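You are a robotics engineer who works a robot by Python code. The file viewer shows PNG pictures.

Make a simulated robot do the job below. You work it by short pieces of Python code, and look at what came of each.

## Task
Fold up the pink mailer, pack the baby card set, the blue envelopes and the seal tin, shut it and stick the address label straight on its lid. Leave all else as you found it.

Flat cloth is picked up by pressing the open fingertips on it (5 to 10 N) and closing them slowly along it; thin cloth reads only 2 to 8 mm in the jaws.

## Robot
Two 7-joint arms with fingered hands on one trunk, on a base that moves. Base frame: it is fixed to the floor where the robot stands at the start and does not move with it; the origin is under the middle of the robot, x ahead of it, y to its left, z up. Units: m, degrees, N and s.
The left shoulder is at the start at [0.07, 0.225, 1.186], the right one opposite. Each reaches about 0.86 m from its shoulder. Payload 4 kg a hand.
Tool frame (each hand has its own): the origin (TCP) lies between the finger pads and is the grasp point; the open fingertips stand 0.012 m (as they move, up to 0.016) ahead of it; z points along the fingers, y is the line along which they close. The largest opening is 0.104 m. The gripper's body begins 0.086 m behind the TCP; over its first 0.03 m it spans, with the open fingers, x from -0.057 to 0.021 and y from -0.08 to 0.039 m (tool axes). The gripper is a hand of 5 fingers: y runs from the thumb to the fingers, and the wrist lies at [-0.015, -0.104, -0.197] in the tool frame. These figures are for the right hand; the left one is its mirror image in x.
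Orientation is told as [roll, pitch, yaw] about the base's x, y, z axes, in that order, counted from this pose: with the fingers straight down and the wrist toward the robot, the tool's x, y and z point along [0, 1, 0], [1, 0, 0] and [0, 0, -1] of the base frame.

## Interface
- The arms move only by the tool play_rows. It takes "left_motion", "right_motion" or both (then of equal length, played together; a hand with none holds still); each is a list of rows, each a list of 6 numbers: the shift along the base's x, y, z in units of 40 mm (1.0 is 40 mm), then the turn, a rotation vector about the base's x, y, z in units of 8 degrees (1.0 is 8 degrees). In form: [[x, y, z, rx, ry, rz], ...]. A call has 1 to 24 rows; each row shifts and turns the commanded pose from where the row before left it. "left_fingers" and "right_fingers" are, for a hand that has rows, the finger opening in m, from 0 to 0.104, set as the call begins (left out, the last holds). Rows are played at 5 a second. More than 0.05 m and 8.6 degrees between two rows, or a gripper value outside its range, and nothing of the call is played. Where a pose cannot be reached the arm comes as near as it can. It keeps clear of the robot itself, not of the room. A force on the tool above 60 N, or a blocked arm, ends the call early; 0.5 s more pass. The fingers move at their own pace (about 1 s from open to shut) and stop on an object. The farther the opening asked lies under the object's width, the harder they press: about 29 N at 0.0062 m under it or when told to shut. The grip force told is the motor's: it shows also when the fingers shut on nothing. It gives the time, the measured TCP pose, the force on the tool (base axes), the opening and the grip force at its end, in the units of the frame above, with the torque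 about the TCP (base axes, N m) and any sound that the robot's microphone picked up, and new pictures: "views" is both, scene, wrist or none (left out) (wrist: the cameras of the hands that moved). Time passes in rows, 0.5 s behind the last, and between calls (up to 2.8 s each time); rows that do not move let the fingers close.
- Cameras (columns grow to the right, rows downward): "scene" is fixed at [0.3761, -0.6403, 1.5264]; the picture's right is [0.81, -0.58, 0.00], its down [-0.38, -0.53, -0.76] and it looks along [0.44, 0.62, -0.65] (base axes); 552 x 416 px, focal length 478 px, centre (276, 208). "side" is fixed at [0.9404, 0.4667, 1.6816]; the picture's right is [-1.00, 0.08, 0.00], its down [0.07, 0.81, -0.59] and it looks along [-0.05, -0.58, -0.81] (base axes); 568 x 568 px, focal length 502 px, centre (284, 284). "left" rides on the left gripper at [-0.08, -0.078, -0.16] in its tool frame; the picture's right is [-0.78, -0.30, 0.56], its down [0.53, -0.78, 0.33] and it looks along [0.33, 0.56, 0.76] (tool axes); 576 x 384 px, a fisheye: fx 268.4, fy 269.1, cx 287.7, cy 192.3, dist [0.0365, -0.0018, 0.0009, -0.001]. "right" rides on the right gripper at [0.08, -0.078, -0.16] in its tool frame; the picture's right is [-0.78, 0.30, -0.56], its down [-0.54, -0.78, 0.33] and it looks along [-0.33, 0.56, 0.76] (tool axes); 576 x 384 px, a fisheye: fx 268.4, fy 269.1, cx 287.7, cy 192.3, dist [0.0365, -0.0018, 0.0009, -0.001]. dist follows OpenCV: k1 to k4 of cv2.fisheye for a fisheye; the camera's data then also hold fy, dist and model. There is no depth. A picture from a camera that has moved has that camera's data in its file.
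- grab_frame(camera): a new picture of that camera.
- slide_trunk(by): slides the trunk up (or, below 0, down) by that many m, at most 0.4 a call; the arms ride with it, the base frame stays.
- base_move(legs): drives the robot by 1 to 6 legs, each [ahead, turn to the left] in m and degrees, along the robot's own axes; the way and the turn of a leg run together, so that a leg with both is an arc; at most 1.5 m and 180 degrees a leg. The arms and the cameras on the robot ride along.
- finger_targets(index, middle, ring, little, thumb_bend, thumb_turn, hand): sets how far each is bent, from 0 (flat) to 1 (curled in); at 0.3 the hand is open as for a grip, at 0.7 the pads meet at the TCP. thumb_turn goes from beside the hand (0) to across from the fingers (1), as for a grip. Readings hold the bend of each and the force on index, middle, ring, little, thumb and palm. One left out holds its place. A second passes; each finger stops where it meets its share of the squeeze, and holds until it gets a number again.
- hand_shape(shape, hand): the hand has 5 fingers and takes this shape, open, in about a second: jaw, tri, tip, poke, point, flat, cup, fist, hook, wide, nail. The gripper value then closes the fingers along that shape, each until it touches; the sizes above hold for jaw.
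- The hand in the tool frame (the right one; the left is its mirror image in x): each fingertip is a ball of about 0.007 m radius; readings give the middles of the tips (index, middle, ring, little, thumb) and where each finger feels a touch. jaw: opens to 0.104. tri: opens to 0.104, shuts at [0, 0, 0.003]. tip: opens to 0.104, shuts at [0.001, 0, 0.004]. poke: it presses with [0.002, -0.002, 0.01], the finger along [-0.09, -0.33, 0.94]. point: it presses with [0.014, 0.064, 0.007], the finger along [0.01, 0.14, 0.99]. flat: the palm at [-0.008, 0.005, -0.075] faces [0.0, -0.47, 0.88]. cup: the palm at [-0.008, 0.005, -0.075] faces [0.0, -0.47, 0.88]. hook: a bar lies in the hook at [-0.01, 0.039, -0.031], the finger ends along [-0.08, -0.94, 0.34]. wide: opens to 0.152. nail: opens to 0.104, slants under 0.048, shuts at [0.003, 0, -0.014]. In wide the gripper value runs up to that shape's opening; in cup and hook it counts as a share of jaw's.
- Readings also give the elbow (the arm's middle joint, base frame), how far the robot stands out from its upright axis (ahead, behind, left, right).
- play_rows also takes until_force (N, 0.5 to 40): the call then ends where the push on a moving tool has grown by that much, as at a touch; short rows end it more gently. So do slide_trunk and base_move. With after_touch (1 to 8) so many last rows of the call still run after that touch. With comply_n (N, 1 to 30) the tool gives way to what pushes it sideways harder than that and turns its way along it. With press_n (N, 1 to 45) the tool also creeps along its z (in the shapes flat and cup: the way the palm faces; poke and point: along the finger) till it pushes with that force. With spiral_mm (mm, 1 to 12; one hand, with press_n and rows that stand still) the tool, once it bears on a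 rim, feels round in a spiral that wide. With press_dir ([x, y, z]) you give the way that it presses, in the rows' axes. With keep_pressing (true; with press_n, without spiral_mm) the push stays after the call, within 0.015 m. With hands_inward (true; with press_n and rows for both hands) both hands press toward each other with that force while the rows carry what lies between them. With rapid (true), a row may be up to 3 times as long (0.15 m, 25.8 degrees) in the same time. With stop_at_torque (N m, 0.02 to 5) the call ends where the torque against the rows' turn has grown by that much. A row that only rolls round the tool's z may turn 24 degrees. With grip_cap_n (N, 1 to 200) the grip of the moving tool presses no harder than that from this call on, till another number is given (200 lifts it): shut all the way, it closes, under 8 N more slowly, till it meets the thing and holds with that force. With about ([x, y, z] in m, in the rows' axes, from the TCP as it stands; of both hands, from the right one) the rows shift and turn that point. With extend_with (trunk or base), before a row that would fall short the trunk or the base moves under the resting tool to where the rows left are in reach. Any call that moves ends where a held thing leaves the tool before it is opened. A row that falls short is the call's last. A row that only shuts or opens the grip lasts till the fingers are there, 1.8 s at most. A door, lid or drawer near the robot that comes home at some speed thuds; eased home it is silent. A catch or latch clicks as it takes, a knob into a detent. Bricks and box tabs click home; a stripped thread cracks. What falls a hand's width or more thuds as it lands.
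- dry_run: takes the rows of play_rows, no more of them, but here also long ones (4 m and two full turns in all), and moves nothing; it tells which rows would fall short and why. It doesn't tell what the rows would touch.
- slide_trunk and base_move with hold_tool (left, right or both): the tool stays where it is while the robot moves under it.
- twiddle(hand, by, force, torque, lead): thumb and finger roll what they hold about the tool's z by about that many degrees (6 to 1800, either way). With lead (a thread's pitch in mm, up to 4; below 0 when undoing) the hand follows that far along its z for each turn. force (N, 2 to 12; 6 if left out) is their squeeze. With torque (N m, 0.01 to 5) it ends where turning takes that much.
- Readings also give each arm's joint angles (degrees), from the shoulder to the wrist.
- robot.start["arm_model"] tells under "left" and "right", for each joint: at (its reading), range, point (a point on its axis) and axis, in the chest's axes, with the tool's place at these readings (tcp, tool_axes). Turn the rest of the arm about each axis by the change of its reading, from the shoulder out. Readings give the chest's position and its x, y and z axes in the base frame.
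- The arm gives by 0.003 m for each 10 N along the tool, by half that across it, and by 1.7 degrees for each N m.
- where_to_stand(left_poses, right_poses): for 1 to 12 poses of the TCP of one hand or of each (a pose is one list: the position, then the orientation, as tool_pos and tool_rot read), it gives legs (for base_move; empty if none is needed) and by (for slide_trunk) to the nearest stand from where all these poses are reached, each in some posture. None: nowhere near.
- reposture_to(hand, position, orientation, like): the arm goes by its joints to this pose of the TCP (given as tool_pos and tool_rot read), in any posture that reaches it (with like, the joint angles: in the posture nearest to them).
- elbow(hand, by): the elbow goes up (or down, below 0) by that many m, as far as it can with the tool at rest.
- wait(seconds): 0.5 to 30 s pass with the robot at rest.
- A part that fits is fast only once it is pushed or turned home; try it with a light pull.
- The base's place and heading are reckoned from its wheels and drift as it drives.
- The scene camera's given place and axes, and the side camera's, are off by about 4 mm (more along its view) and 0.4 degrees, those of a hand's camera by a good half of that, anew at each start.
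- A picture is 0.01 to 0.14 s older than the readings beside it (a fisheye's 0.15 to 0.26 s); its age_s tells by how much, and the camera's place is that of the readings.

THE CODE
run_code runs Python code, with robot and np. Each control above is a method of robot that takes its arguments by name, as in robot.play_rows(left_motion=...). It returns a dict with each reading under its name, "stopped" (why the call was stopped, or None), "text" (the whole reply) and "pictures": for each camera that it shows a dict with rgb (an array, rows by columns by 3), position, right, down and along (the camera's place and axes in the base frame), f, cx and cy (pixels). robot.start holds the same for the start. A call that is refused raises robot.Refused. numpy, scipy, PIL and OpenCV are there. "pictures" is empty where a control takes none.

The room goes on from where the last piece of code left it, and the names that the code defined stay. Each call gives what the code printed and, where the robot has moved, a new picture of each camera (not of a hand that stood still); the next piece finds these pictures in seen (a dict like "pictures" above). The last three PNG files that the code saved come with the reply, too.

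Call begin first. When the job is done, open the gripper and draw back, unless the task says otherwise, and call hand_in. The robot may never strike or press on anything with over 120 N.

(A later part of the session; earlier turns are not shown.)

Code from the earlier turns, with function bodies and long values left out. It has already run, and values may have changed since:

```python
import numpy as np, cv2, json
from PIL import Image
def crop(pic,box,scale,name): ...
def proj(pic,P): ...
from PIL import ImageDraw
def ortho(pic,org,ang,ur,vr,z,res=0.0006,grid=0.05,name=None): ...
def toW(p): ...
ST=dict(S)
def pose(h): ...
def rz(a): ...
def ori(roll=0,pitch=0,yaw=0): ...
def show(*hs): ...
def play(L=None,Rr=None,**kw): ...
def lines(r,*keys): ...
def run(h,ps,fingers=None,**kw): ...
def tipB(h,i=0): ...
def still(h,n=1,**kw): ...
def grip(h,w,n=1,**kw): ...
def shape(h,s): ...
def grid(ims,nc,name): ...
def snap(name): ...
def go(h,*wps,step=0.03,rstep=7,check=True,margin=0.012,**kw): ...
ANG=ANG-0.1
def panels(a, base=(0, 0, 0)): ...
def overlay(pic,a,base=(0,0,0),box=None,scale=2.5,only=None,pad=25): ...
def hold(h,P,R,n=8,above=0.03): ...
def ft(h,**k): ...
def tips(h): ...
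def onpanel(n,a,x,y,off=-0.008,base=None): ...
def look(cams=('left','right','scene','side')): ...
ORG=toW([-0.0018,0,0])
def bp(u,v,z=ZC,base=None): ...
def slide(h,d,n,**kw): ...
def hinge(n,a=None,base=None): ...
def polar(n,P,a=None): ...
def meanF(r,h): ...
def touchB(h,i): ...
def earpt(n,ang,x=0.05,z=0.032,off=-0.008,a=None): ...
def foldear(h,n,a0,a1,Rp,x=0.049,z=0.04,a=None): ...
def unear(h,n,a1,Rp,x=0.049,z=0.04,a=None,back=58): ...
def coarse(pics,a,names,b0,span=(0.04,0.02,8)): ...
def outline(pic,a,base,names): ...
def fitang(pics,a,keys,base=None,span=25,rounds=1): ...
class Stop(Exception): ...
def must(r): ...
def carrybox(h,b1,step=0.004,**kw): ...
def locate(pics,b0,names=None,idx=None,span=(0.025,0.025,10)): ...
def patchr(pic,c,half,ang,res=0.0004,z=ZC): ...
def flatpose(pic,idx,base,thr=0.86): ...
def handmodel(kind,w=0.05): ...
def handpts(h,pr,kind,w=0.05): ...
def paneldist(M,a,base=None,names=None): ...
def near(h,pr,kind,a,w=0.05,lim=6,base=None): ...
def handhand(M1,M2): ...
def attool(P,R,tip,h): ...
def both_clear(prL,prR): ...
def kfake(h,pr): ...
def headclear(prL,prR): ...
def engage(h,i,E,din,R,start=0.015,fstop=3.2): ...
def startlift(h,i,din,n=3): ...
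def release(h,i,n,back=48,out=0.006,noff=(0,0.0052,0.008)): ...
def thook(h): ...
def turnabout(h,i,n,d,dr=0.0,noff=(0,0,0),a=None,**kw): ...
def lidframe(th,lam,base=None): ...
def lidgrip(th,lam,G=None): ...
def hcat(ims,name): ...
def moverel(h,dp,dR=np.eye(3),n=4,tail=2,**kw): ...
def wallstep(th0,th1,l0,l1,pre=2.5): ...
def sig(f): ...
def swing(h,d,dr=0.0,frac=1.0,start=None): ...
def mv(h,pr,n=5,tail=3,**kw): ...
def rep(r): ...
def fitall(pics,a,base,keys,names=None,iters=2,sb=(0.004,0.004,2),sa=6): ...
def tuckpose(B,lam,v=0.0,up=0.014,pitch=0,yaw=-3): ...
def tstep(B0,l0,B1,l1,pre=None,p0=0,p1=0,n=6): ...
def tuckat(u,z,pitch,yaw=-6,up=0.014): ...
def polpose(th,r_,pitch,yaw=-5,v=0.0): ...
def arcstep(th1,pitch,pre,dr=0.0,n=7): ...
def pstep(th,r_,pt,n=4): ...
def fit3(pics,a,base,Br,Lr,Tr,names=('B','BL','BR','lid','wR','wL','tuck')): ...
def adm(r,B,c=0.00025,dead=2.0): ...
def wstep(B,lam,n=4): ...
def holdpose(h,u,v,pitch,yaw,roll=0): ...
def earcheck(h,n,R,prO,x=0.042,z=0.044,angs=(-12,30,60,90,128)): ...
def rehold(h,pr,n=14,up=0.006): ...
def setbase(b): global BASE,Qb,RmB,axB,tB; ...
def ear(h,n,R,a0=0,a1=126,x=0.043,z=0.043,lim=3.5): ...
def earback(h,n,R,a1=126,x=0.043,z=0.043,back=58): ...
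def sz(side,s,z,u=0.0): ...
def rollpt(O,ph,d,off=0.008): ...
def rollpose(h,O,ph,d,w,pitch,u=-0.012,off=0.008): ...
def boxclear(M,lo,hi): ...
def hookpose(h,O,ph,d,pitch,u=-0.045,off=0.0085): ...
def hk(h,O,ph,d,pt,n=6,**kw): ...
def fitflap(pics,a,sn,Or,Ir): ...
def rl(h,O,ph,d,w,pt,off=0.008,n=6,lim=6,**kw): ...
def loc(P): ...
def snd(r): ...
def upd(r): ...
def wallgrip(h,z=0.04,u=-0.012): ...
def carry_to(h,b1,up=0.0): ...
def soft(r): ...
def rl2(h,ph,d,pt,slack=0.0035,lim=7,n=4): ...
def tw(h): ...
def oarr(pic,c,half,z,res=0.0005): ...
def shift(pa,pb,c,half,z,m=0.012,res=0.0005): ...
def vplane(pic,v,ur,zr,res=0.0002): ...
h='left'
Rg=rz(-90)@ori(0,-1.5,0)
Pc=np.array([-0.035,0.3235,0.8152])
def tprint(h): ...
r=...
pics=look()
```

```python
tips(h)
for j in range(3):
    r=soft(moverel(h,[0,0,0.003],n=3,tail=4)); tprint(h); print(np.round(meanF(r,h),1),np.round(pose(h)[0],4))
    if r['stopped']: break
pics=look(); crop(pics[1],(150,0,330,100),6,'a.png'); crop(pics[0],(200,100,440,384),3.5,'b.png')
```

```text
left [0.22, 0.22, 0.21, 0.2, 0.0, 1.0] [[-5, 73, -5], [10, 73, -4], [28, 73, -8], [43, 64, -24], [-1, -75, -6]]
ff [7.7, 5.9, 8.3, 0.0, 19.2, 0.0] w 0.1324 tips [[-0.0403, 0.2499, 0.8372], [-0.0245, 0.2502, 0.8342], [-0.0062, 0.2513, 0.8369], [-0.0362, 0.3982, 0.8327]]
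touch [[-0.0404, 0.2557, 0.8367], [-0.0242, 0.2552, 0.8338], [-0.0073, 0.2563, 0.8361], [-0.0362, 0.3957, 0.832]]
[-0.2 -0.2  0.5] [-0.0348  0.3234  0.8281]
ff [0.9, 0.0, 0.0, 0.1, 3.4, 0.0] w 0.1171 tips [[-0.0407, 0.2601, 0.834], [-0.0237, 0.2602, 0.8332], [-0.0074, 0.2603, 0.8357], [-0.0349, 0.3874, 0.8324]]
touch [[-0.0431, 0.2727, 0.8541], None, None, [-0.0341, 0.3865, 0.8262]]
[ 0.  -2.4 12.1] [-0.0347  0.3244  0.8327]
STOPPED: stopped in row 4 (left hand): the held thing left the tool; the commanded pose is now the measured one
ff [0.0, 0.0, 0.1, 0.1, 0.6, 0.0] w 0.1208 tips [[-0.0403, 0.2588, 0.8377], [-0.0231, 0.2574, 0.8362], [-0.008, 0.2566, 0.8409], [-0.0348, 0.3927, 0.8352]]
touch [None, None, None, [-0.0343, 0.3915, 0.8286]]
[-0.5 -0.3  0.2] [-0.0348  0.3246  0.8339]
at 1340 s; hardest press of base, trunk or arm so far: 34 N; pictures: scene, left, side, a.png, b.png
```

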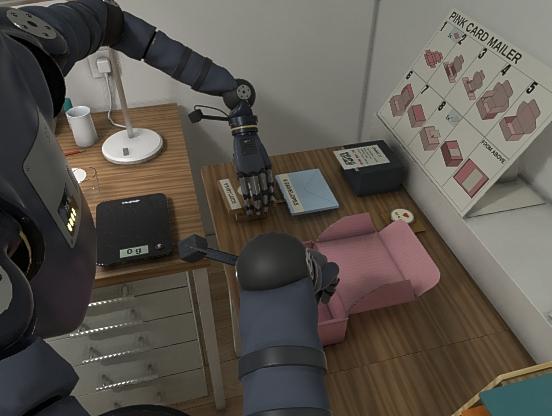

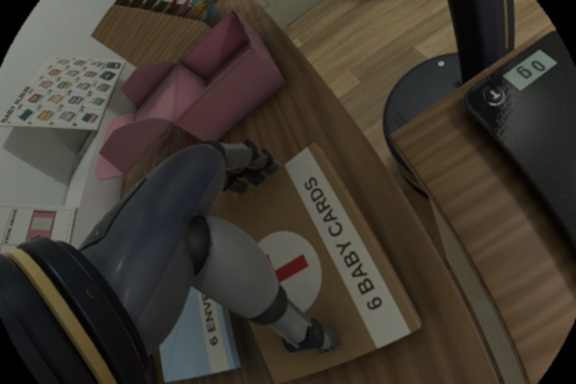

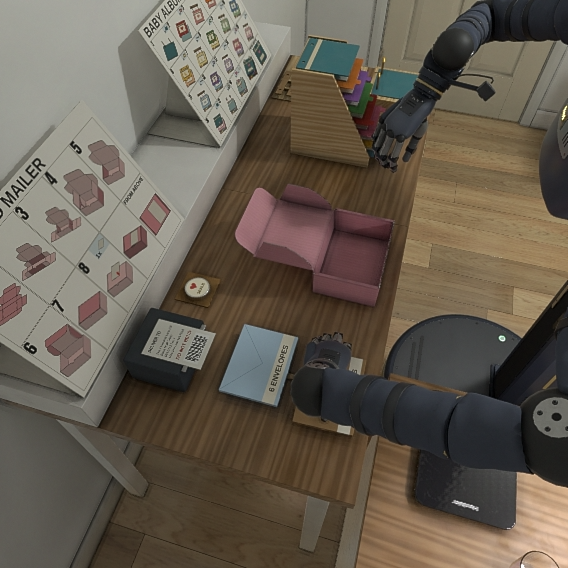

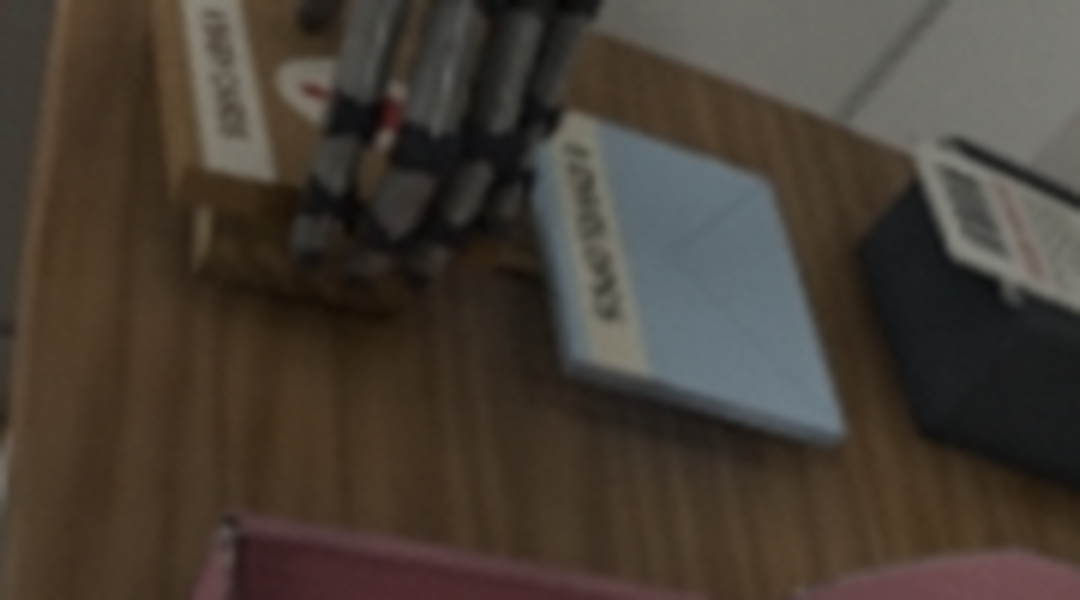

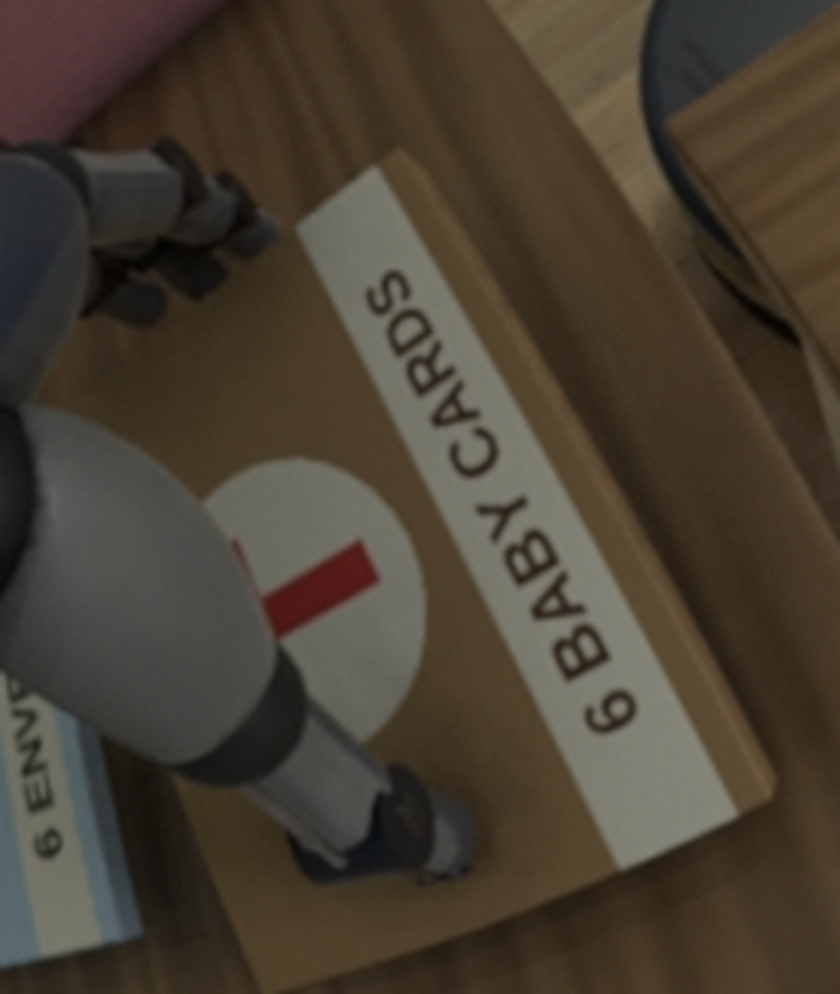

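```python
p,R=pose(h); soft(moverel(h,[0,0,0.012],n=6,tail=1)); go(h,(np.array([0.0,0.3,0.95]),ori(0,0,-90)),step=0.015)
def profile(pic,h,x=0.0,yr=(-0.1,0.11),zr=(-0.1,0.02),res=0.0004):
    p,R=pose(h); yy,zz=np.meshgrid(np.arange(yr[0],yr[1],res),np.arange(zr[0],zr[1],res)); P=p+np.stack([yy*0+x,yy,zz],-1)@R.T
    uv=proj(pic,toW(P)).astype(np.float32); g=cv2.remap(pic['rgb'],uv[...,0],uv[...,1],cv2.INTER_CUBIC); g=(255*(g/255.)**0.7).astype(np.uint8); im=Image.fromarray(g); d=ImageDraw.Draw(im,'RGBA')
    for y in np.arange(-0.1,0.11,0.02): X=(y-yr[0])/res; d.line([(X,0),(X,im.height)],fill=(255,255,0,60)); d.text((X+1,1),'%d'%round(y*1000),fill=(255,255,0))
    for z in np.arange(-0.1,0.02,0.02): Y=(z-zr[0])/res; d.line([(0,Y),(im.width,Y)],fill=(255,255,0,60)); d.text((1,Y+1),'%d'%round(z*1000),fill=(255,255,0))
    for i in(0,4):
        t=ST[h+'_fingertips'][i]; X,Y=(t[1]-yr[0])/res,(t[2]-zr[0])/res; d.ellipse([X-17.5,Y-17.5,X+17.5,Y+17.5],outline=(0,255,0))
    return im
ims=[]
for w in(0.152,0.142,0.136,0.13,0.12,0.108):
    grip(h,w,5,grip_cap_n=200); upd(robot.wait(seconds=0.5)); tips(h); ims.append(profile(snap('left'),h,x=-0.004))
grid(ims,3,'a.png')
pics=look(); PK4=pics; ortho(pics[0],ORG,ANG,(-0.11,0.05),(0.23,0.45),0.8315,res=0.0003,grid=0.01,name='b.png'); crop(pics[1],(150,0,330,100),6,'c.png')
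```

```text
left [0.14, 0.16, 0.13, 0.0, 0.0, 1.0] [[-6, 83, -15], [11, 83, -13], [27, 84, -17], [46, 78, -38], [0, -84, -15]]
left [0.18, 0.19, 0.17, 0.05, 0.0, 1.0] [[-6, 77, -10], [10, 78, -10], [27, 78, -12], [45, 74, -34], [0, -78, -10]]
left [0.21, 0.21, 0.19, 0.1, 0.0, 1.0] [[-6, 74, -8], [12, 75, -6], [28, 76, -10], [44, 72, -31], [0, -75, -8]]
left [0.22, 0.23, 0.21, 0.15, 0.0, 1.0] [[-7, 72, -4], [11, 72, -4], [27, 73, -7], [43, 68, -27], [0, -73, -6]]
left [0.27, 0.26, 0.25, 0.2, 0.04, 0.97] [[-6, 67, -1], [11, 67, -1], [28, 67, -4], [43, 64, -24], [0, -67, -3]]
left [0.28, 0.29, 0.29, 0.29, 0.36, 0.97] [[-5, 61, 2], [10, 62, 2], [28, 62, -1], [43, 59, -20], [0, -61, 1]]
at 1358 s; hardest press of base, trunk or arm so far: 34 N; pictures: scene, left, side, a.png, b.png, c.png
```

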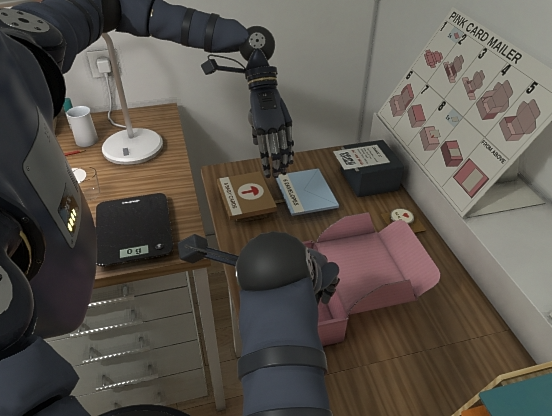

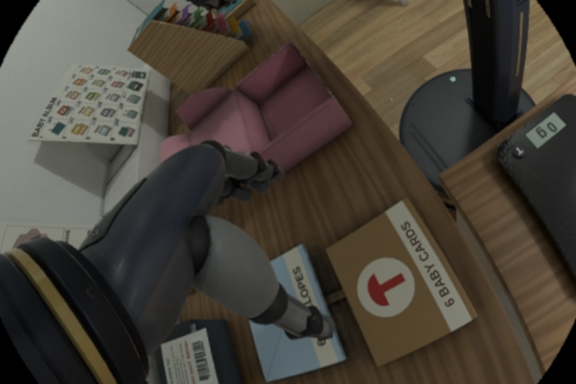

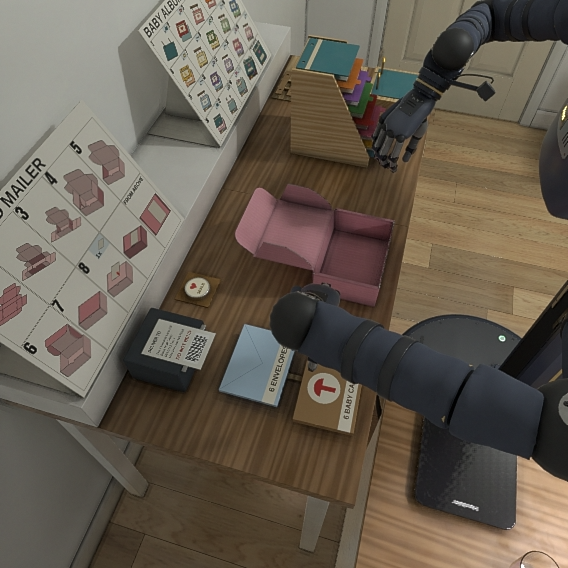

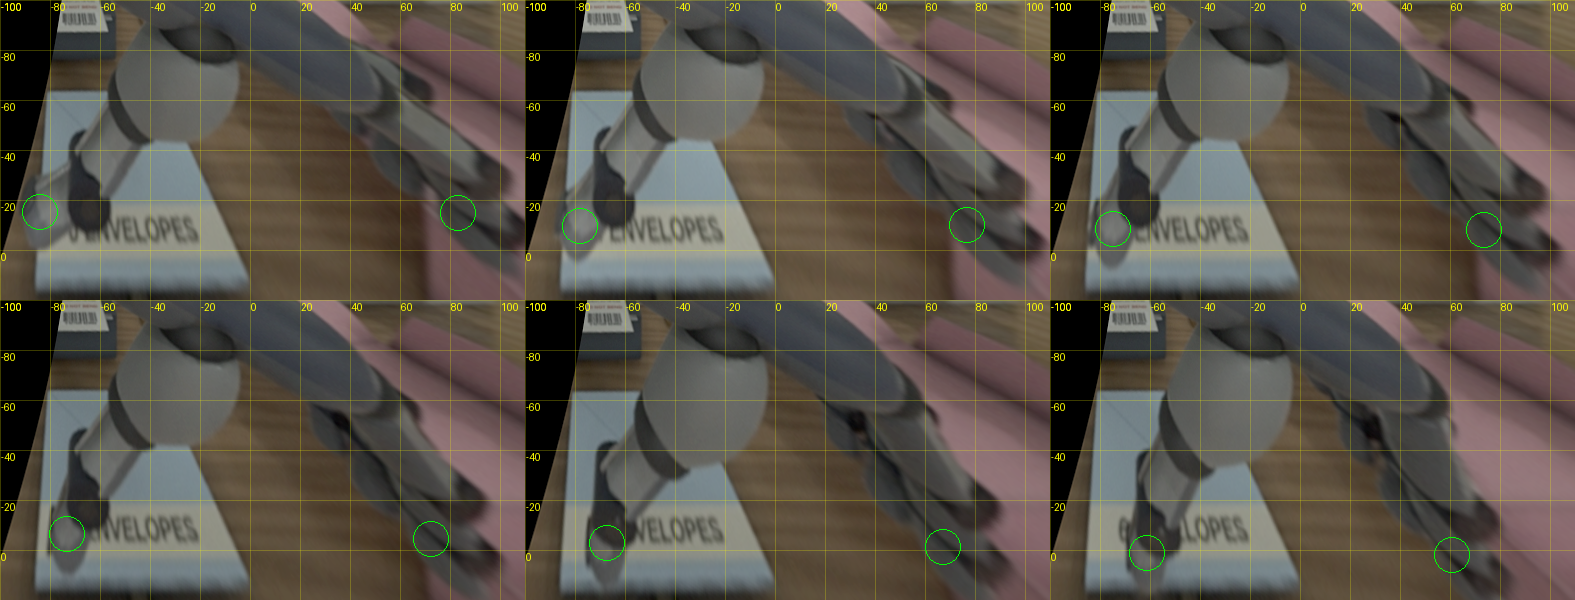

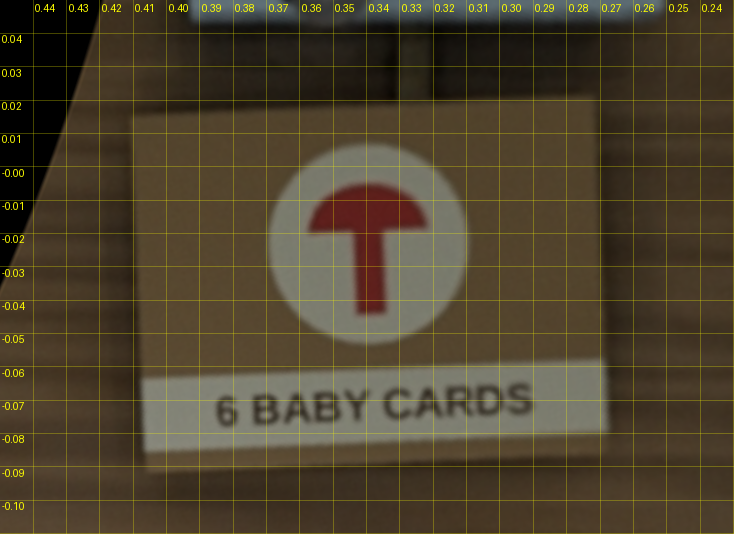

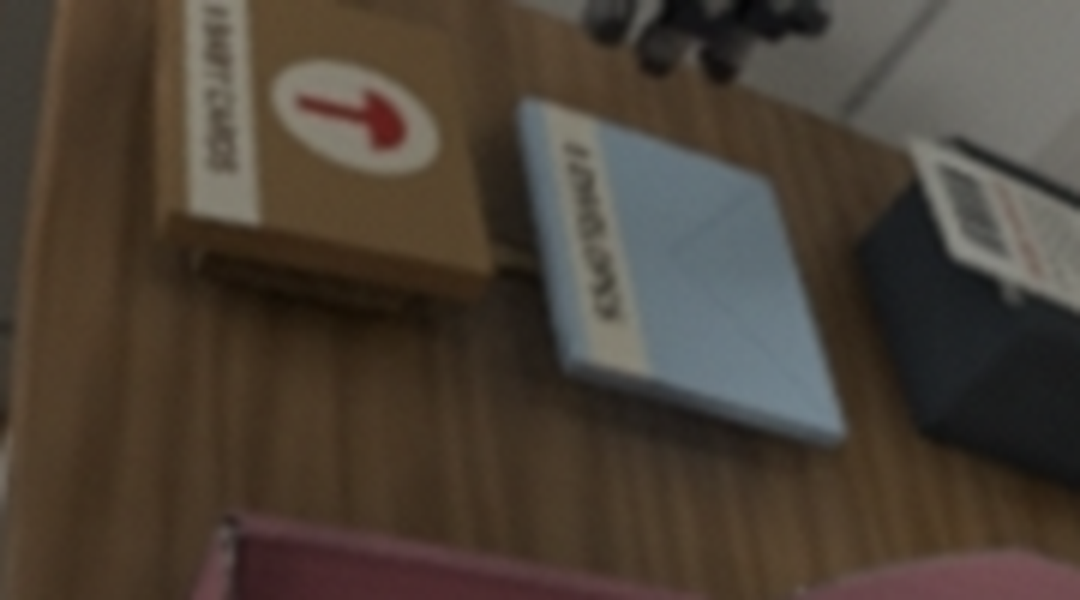

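```python
grip(h,0.131,5,grip_cap_n=18); ft(h,index=0.09,middle=0.105,ring=0.08,little=0.0); tips(h)
Rg=rz(-87.7)@ori(0,0.7,0); yv=Rg[:,1]
Pc=np.array([-0.0345,0.3417,0.8185])-0.0078*yv*[1,1,0]
go(h,(Pc+[0,0,0.05],Rg),step=0.02); r=go(h,(Pc,Rg),step=0.004,until_force=1.5); r=still(h,3); tprint(h); print(np.round(meanF(r,h),1))
pics=look(); crop(pics[1],(150,0,330,100),6,'a.png'); crop(pics[0],(200,100,440,384),3.5,'b.png')
```

```text
left [0.1, 0.17, 0.12, 0.0, 0.03, 1.0] [[-10, 86, -14], [11, 82, -4], [31, 86, -13], [53, 76, -36], [0, -74, -7]]
STOPPED: stopped in row 12 (left hand): the force on the tool changed by as much as was asked; the commanded pose now lies on the row's line, as far along as the tool got
STOPPED: stopped in row 2 (left hand): the held thing left the tool; the commanded pose is now the measured one
ff [0.0, 0.0, 0.0, 0.1, 0.6, 0.0] w 0.1497 tips [[-0.0412, 0.2577, 0.8354], [-0.0202, 0.2566, 0.8247], [0.0007, 0.2602, 0.8334], [-0.039, 0.4225, 0.828]]
touch [None, None, None, [-0.0387, 0.4088, 0.8311]]
[-0.2  0.1  1.2]
at 1367 s; hardest press of base, trunk or arm so far: 34 N; pictures: scene, left, side, a.png, b.png
```

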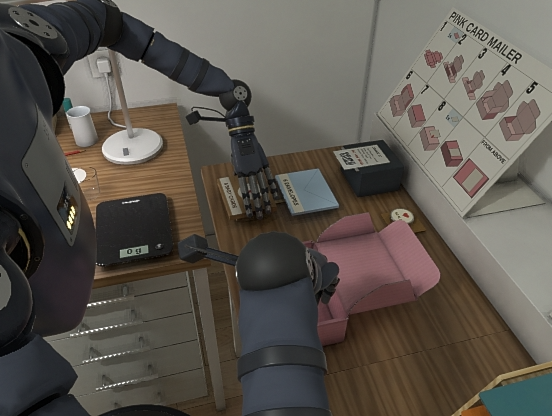

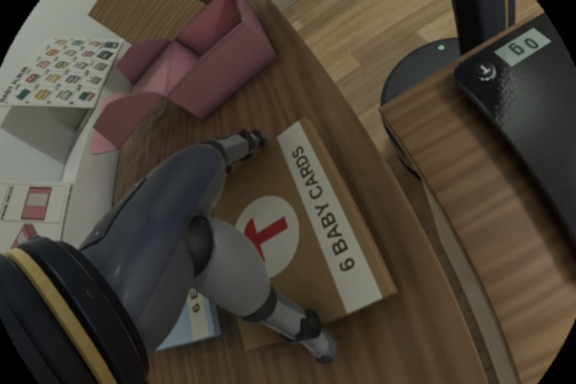

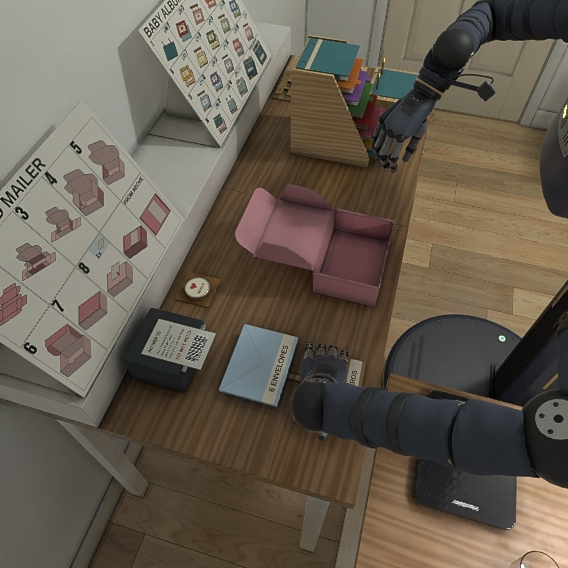

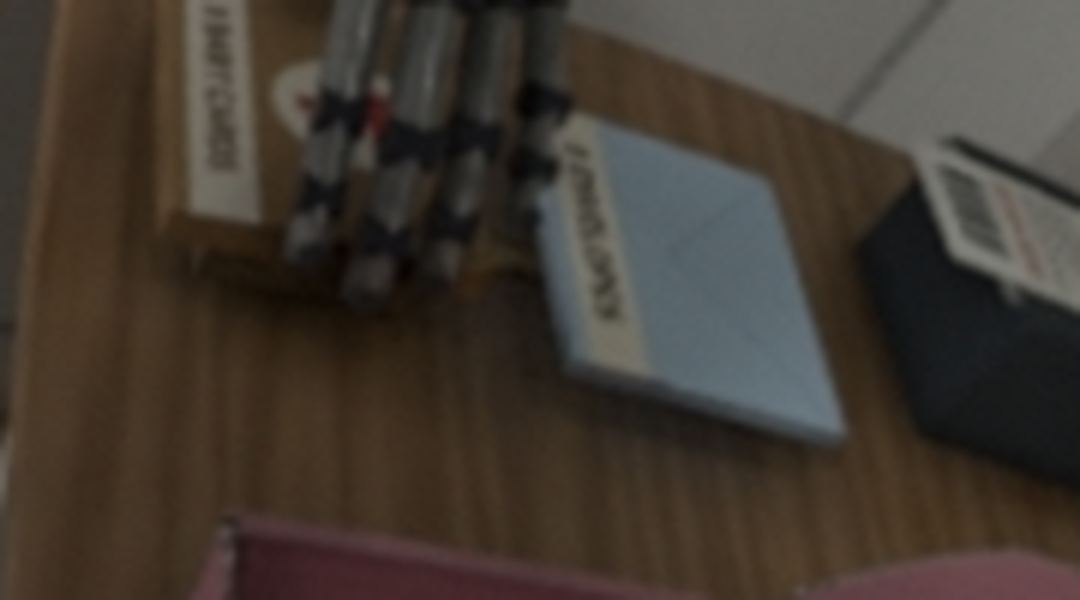

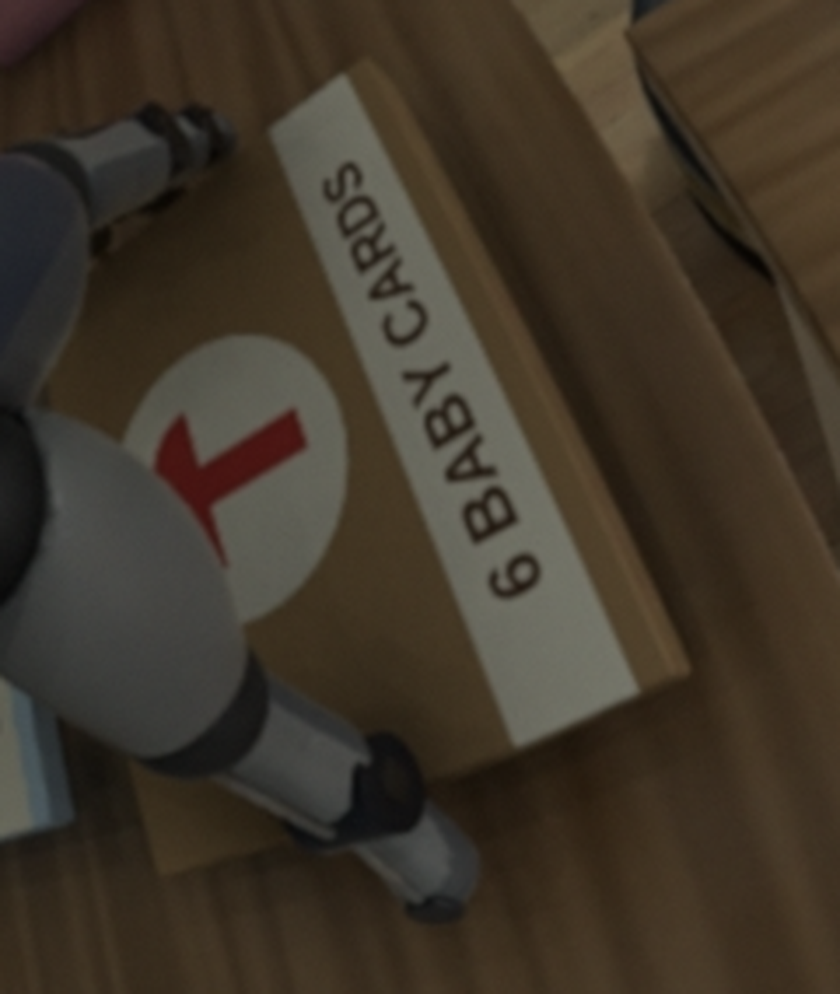

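```python
soft(moverel(h,[0,0,0.03],n=5,tail=1)); shape(h,'wide'); grip(h,0.152,4,grip_cap_n=18); tips(h)
Rg=rz(-88.5)@ori(0,0,0); Pc=np.array([-0.0345,0.3445,0.8185])
go(h,(Pc+[0,0,0.03],Rg),step=0.01); go(h,(Pc,Rg),step=0.004,until_force=1.5); r=still(h,3); tprint(h)
for j in range(4):
    r=soft(moverel(h,[0,-0.006,0],n=3,tail=3)); print(ST['left_finger forces'],np.round(meanF(r,h),1),touchB(h,4))
pics=look(); ortho(pics[0],ORG,ANG,(-0.11,0.05),(0.22,0.43),0.8315,res=0.0003,grid=0.01,name='b.png')
```

```text
left [0.14, 0.16, 0.13, 0.0, 0.0, 1.0] [[-6, 82, -14], [11, 83, -13], [27, 84, -17], [46, 77, -38], [0, -83, -16]]
ff [0.0, 0.0, 0.0, 0.0, 0.1, 0.0] w 0.1518 tips [[-0.0361, 0.2611, 0.8328], [-0.0193, 0.2612, 0.8314], [-0.0033, 0.2609, 0.8358], [-0.0343, 0.4269, 0.8344]]
touch [None, None, None, [-0.0336, 0.4049, 0.8302]]
[0.1, 0.0, 0.0, 0.0, 0.2, 0.1] [0.1 0.3 0.2] [-0.03442513  0.39857772  0.82860812]
[0.1, 0.0, 0.1, 0.1, 0.5, 0.0] [-0.1  0.4  0.7] [-0.03340414  0.40377679  0.8315557 ]
[0.0, 0.0, 0.0, 0.0, 1.1, 0.0] [0.1 0.8 1.1] [-0.03317869  0.39871487  0.83225848]
[0.0, 0.0, 0.0, 0.0, 0.8, 0.1] [0.1 0.7 0.6] [-0.03323987  0.39286979  0.83256093]
at 1380 s; hardest press of base, trunk or arm so far: 34 N; pictures: scene, left, side, b.png
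```

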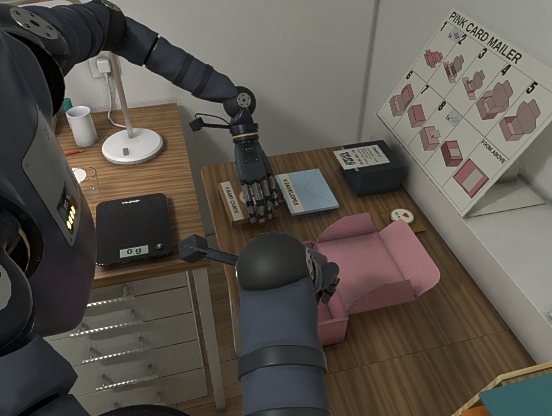

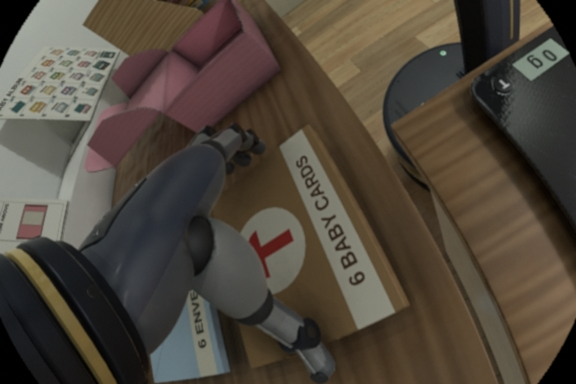

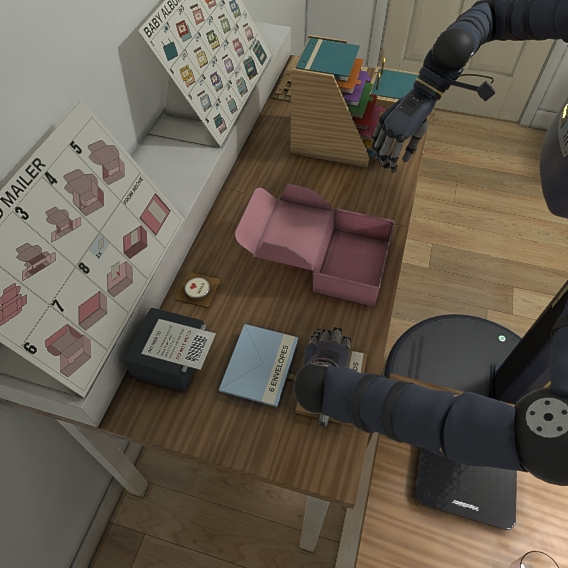

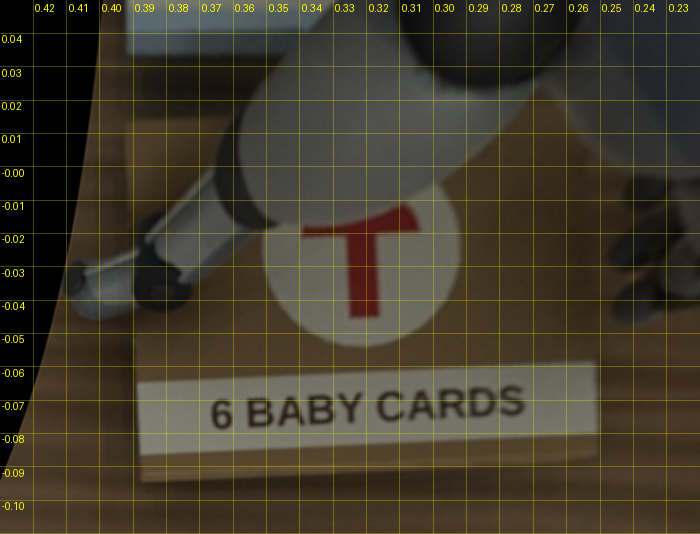

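```python
import inspect, time
pics=look()
for p,n in zip(pics,('l','r','sc','sd')): pass
Image.fromarray(pics[0]['rgb']).resize((1152,768),Image.LANCZOS).save('a.png')
Image.fromarray(pics[2]['rgb']).resize((1104,832),Image.LANCZOS).save('b.png')
Image.fromarray(pics[3]['rgb']).resize((1136,1136),Image.LANCZOS).save('c.png')
show(); tprint('left')
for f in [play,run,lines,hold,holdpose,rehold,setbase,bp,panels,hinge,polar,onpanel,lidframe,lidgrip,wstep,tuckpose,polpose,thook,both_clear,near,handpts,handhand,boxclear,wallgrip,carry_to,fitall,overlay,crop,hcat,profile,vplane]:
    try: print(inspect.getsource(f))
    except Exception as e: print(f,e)
```

```text
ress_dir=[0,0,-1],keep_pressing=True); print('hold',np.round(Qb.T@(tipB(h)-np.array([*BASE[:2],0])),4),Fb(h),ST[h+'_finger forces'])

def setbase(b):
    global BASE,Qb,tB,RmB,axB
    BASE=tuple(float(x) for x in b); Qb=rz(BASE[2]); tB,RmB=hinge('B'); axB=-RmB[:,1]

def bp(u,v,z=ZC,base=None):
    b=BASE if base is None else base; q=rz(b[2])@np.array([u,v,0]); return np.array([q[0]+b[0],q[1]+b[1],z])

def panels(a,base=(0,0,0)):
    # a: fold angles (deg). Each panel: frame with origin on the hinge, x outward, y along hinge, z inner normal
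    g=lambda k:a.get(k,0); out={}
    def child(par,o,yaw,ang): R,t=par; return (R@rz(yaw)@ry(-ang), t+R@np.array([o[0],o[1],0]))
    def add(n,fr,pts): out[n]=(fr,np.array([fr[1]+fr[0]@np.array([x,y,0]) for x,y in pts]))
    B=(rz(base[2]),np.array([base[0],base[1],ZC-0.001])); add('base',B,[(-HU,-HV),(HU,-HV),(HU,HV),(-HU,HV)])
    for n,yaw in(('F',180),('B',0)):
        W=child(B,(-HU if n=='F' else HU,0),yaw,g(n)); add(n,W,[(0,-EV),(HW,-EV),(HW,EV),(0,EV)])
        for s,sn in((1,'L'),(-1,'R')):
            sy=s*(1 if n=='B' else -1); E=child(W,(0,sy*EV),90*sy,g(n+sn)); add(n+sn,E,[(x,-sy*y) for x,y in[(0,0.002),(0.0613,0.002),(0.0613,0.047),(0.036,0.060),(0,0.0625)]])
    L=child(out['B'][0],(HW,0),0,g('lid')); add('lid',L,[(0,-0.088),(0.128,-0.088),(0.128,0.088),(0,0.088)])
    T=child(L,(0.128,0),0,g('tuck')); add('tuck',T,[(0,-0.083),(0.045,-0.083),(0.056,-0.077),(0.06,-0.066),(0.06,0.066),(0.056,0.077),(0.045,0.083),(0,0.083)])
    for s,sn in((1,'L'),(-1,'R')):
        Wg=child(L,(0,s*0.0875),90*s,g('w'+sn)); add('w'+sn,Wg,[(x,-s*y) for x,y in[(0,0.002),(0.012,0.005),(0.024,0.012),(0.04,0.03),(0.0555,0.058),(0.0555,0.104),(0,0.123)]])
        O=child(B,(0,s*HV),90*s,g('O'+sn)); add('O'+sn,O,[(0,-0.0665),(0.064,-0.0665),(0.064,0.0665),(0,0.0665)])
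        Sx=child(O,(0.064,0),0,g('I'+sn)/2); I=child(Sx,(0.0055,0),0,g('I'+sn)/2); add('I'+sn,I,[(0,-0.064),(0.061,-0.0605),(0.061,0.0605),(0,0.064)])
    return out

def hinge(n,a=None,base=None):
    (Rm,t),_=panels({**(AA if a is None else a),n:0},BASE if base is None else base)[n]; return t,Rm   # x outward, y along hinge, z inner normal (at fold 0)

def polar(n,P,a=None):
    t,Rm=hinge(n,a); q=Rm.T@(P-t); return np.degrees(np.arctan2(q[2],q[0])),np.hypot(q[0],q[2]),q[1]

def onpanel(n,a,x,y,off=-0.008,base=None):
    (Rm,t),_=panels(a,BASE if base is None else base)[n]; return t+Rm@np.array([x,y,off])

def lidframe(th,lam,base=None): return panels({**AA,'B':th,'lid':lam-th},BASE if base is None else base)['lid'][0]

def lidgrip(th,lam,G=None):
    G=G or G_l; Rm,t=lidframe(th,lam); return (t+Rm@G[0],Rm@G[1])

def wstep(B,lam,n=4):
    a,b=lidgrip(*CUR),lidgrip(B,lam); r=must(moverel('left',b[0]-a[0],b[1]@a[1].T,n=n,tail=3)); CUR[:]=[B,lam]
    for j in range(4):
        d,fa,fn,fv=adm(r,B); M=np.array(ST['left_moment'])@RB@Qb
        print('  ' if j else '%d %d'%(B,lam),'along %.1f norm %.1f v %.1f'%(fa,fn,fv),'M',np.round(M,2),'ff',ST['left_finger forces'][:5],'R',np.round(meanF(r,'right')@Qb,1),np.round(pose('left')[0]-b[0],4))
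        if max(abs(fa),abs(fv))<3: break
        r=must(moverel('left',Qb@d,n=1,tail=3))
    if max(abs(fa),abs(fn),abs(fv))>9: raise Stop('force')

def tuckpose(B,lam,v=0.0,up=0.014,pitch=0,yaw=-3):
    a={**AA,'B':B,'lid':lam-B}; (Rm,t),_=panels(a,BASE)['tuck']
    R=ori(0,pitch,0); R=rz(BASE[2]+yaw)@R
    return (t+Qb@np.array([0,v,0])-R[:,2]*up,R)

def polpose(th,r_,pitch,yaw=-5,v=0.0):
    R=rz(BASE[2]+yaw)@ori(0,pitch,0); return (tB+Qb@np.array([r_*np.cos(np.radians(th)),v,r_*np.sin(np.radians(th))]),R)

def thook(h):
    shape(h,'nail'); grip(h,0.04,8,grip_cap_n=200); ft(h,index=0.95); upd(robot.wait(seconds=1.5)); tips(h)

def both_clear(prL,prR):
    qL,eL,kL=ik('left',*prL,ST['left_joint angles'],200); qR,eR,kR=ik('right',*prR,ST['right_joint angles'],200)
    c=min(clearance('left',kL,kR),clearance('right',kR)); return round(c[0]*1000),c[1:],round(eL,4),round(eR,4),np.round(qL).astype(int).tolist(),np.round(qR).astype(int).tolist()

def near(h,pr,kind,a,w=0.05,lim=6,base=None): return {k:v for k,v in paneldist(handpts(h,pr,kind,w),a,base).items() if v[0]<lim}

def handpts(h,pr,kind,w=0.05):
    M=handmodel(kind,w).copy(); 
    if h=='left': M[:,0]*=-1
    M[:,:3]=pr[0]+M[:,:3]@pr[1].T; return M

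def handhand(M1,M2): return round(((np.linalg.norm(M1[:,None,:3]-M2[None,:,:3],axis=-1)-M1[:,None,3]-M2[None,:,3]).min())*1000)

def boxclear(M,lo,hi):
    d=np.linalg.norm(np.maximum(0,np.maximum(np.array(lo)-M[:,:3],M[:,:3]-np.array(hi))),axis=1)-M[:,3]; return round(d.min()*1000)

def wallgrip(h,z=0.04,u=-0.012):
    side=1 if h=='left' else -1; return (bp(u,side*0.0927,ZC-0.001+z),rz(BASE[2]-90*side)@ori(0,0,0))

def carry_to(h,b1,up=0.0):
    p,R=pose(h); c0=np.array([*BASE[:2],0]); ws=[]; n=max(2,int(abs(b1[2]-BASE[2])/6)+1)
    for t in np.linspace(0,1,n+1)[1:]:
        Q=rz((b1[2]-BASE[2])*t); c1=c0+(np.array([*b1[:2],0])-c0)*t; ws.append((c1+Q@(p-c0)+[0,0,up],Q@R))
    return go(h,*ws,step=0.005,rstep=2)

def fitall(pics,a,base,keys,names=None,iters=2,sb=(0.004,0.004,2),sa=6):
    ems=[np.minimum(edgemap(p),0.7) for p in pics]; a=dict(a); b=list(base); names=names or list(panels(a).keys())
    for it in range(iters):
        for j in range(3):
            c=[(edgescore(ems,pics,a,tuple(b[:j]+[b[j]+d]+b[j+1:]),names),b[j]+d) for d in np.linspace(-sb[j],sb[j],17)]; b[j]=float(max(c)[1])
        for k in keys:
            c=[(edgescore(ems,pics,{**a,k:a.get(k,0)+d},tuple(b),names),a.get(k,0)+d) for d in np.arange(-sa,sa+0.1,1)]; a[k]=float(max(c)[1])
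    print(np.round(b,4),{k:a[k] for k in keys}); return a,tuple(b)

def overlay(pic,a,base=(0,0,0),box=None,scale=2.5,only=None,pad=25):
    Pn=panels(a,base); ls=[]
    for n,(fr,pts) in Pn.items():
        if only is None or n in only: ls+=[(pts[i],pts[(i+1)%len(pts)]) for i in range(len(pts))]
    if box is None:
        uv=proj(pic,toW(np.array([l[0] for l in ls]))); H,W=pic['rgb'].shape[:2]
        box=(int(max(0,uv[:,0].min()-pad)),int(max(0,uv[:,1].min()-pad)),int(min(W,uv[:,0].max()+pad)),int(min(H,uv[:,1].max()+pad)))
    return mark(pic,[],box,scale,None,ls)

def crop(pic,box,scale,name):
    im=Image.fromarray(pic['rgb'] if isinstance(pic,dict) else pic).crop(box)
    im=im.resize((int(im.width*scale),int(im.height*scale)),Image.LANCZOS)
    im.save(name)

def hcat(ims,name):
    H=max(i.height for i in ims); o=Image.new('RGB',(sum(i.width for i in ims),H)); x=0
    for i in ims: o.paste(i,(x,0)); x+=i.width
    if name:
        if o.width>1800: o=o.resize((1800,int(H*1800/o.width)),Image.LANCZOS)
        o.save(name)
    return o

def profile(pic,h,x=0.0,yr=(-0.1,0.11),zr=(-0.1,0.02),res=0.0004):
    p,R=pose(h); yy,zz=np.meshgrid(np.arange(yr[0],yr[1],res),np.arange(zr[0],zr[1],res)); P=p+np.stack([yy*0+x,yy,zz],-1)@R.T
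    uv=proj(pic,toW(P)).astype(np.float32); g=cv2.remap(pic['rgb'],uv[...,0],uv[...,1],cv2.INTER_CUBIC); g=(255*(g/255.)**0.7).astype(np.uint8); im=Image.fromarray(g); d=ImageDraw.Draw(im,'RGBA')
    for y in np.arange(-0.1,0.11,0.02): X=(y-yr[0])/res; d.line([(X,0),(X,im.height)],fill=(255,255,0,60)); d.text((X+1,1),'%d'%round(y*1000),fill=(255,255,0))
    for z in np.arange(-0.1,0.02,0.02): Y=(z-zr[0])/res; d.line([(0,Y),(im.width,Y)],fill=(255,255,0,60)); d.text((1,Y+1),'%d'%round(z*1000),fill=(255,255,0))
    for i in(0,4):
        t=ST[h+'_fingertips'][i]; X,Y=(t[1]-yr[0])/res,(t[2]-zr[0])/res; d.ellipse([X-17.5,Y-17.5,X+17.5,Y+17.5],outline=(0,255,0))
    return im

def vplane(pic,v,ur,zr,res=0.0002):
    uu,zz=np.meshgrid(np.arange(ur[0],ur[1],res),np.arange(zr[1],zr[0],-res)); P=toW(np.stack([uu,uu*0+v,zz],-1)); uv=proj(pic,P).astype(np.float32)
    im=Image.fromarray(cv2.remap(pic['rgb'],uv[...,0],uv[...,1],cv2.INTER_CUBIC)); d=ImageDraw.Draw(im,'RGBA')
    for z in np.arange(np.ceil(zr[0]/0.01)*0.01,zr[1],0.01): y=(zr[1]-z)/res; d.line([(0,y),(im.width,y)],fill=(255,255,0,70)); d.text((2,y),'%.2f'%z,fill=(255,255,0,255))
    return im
at 1381 s; hardest press of base, trunk or arm so far: 34 N; pictures: scene, side, a.png, b.png, c.png
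```

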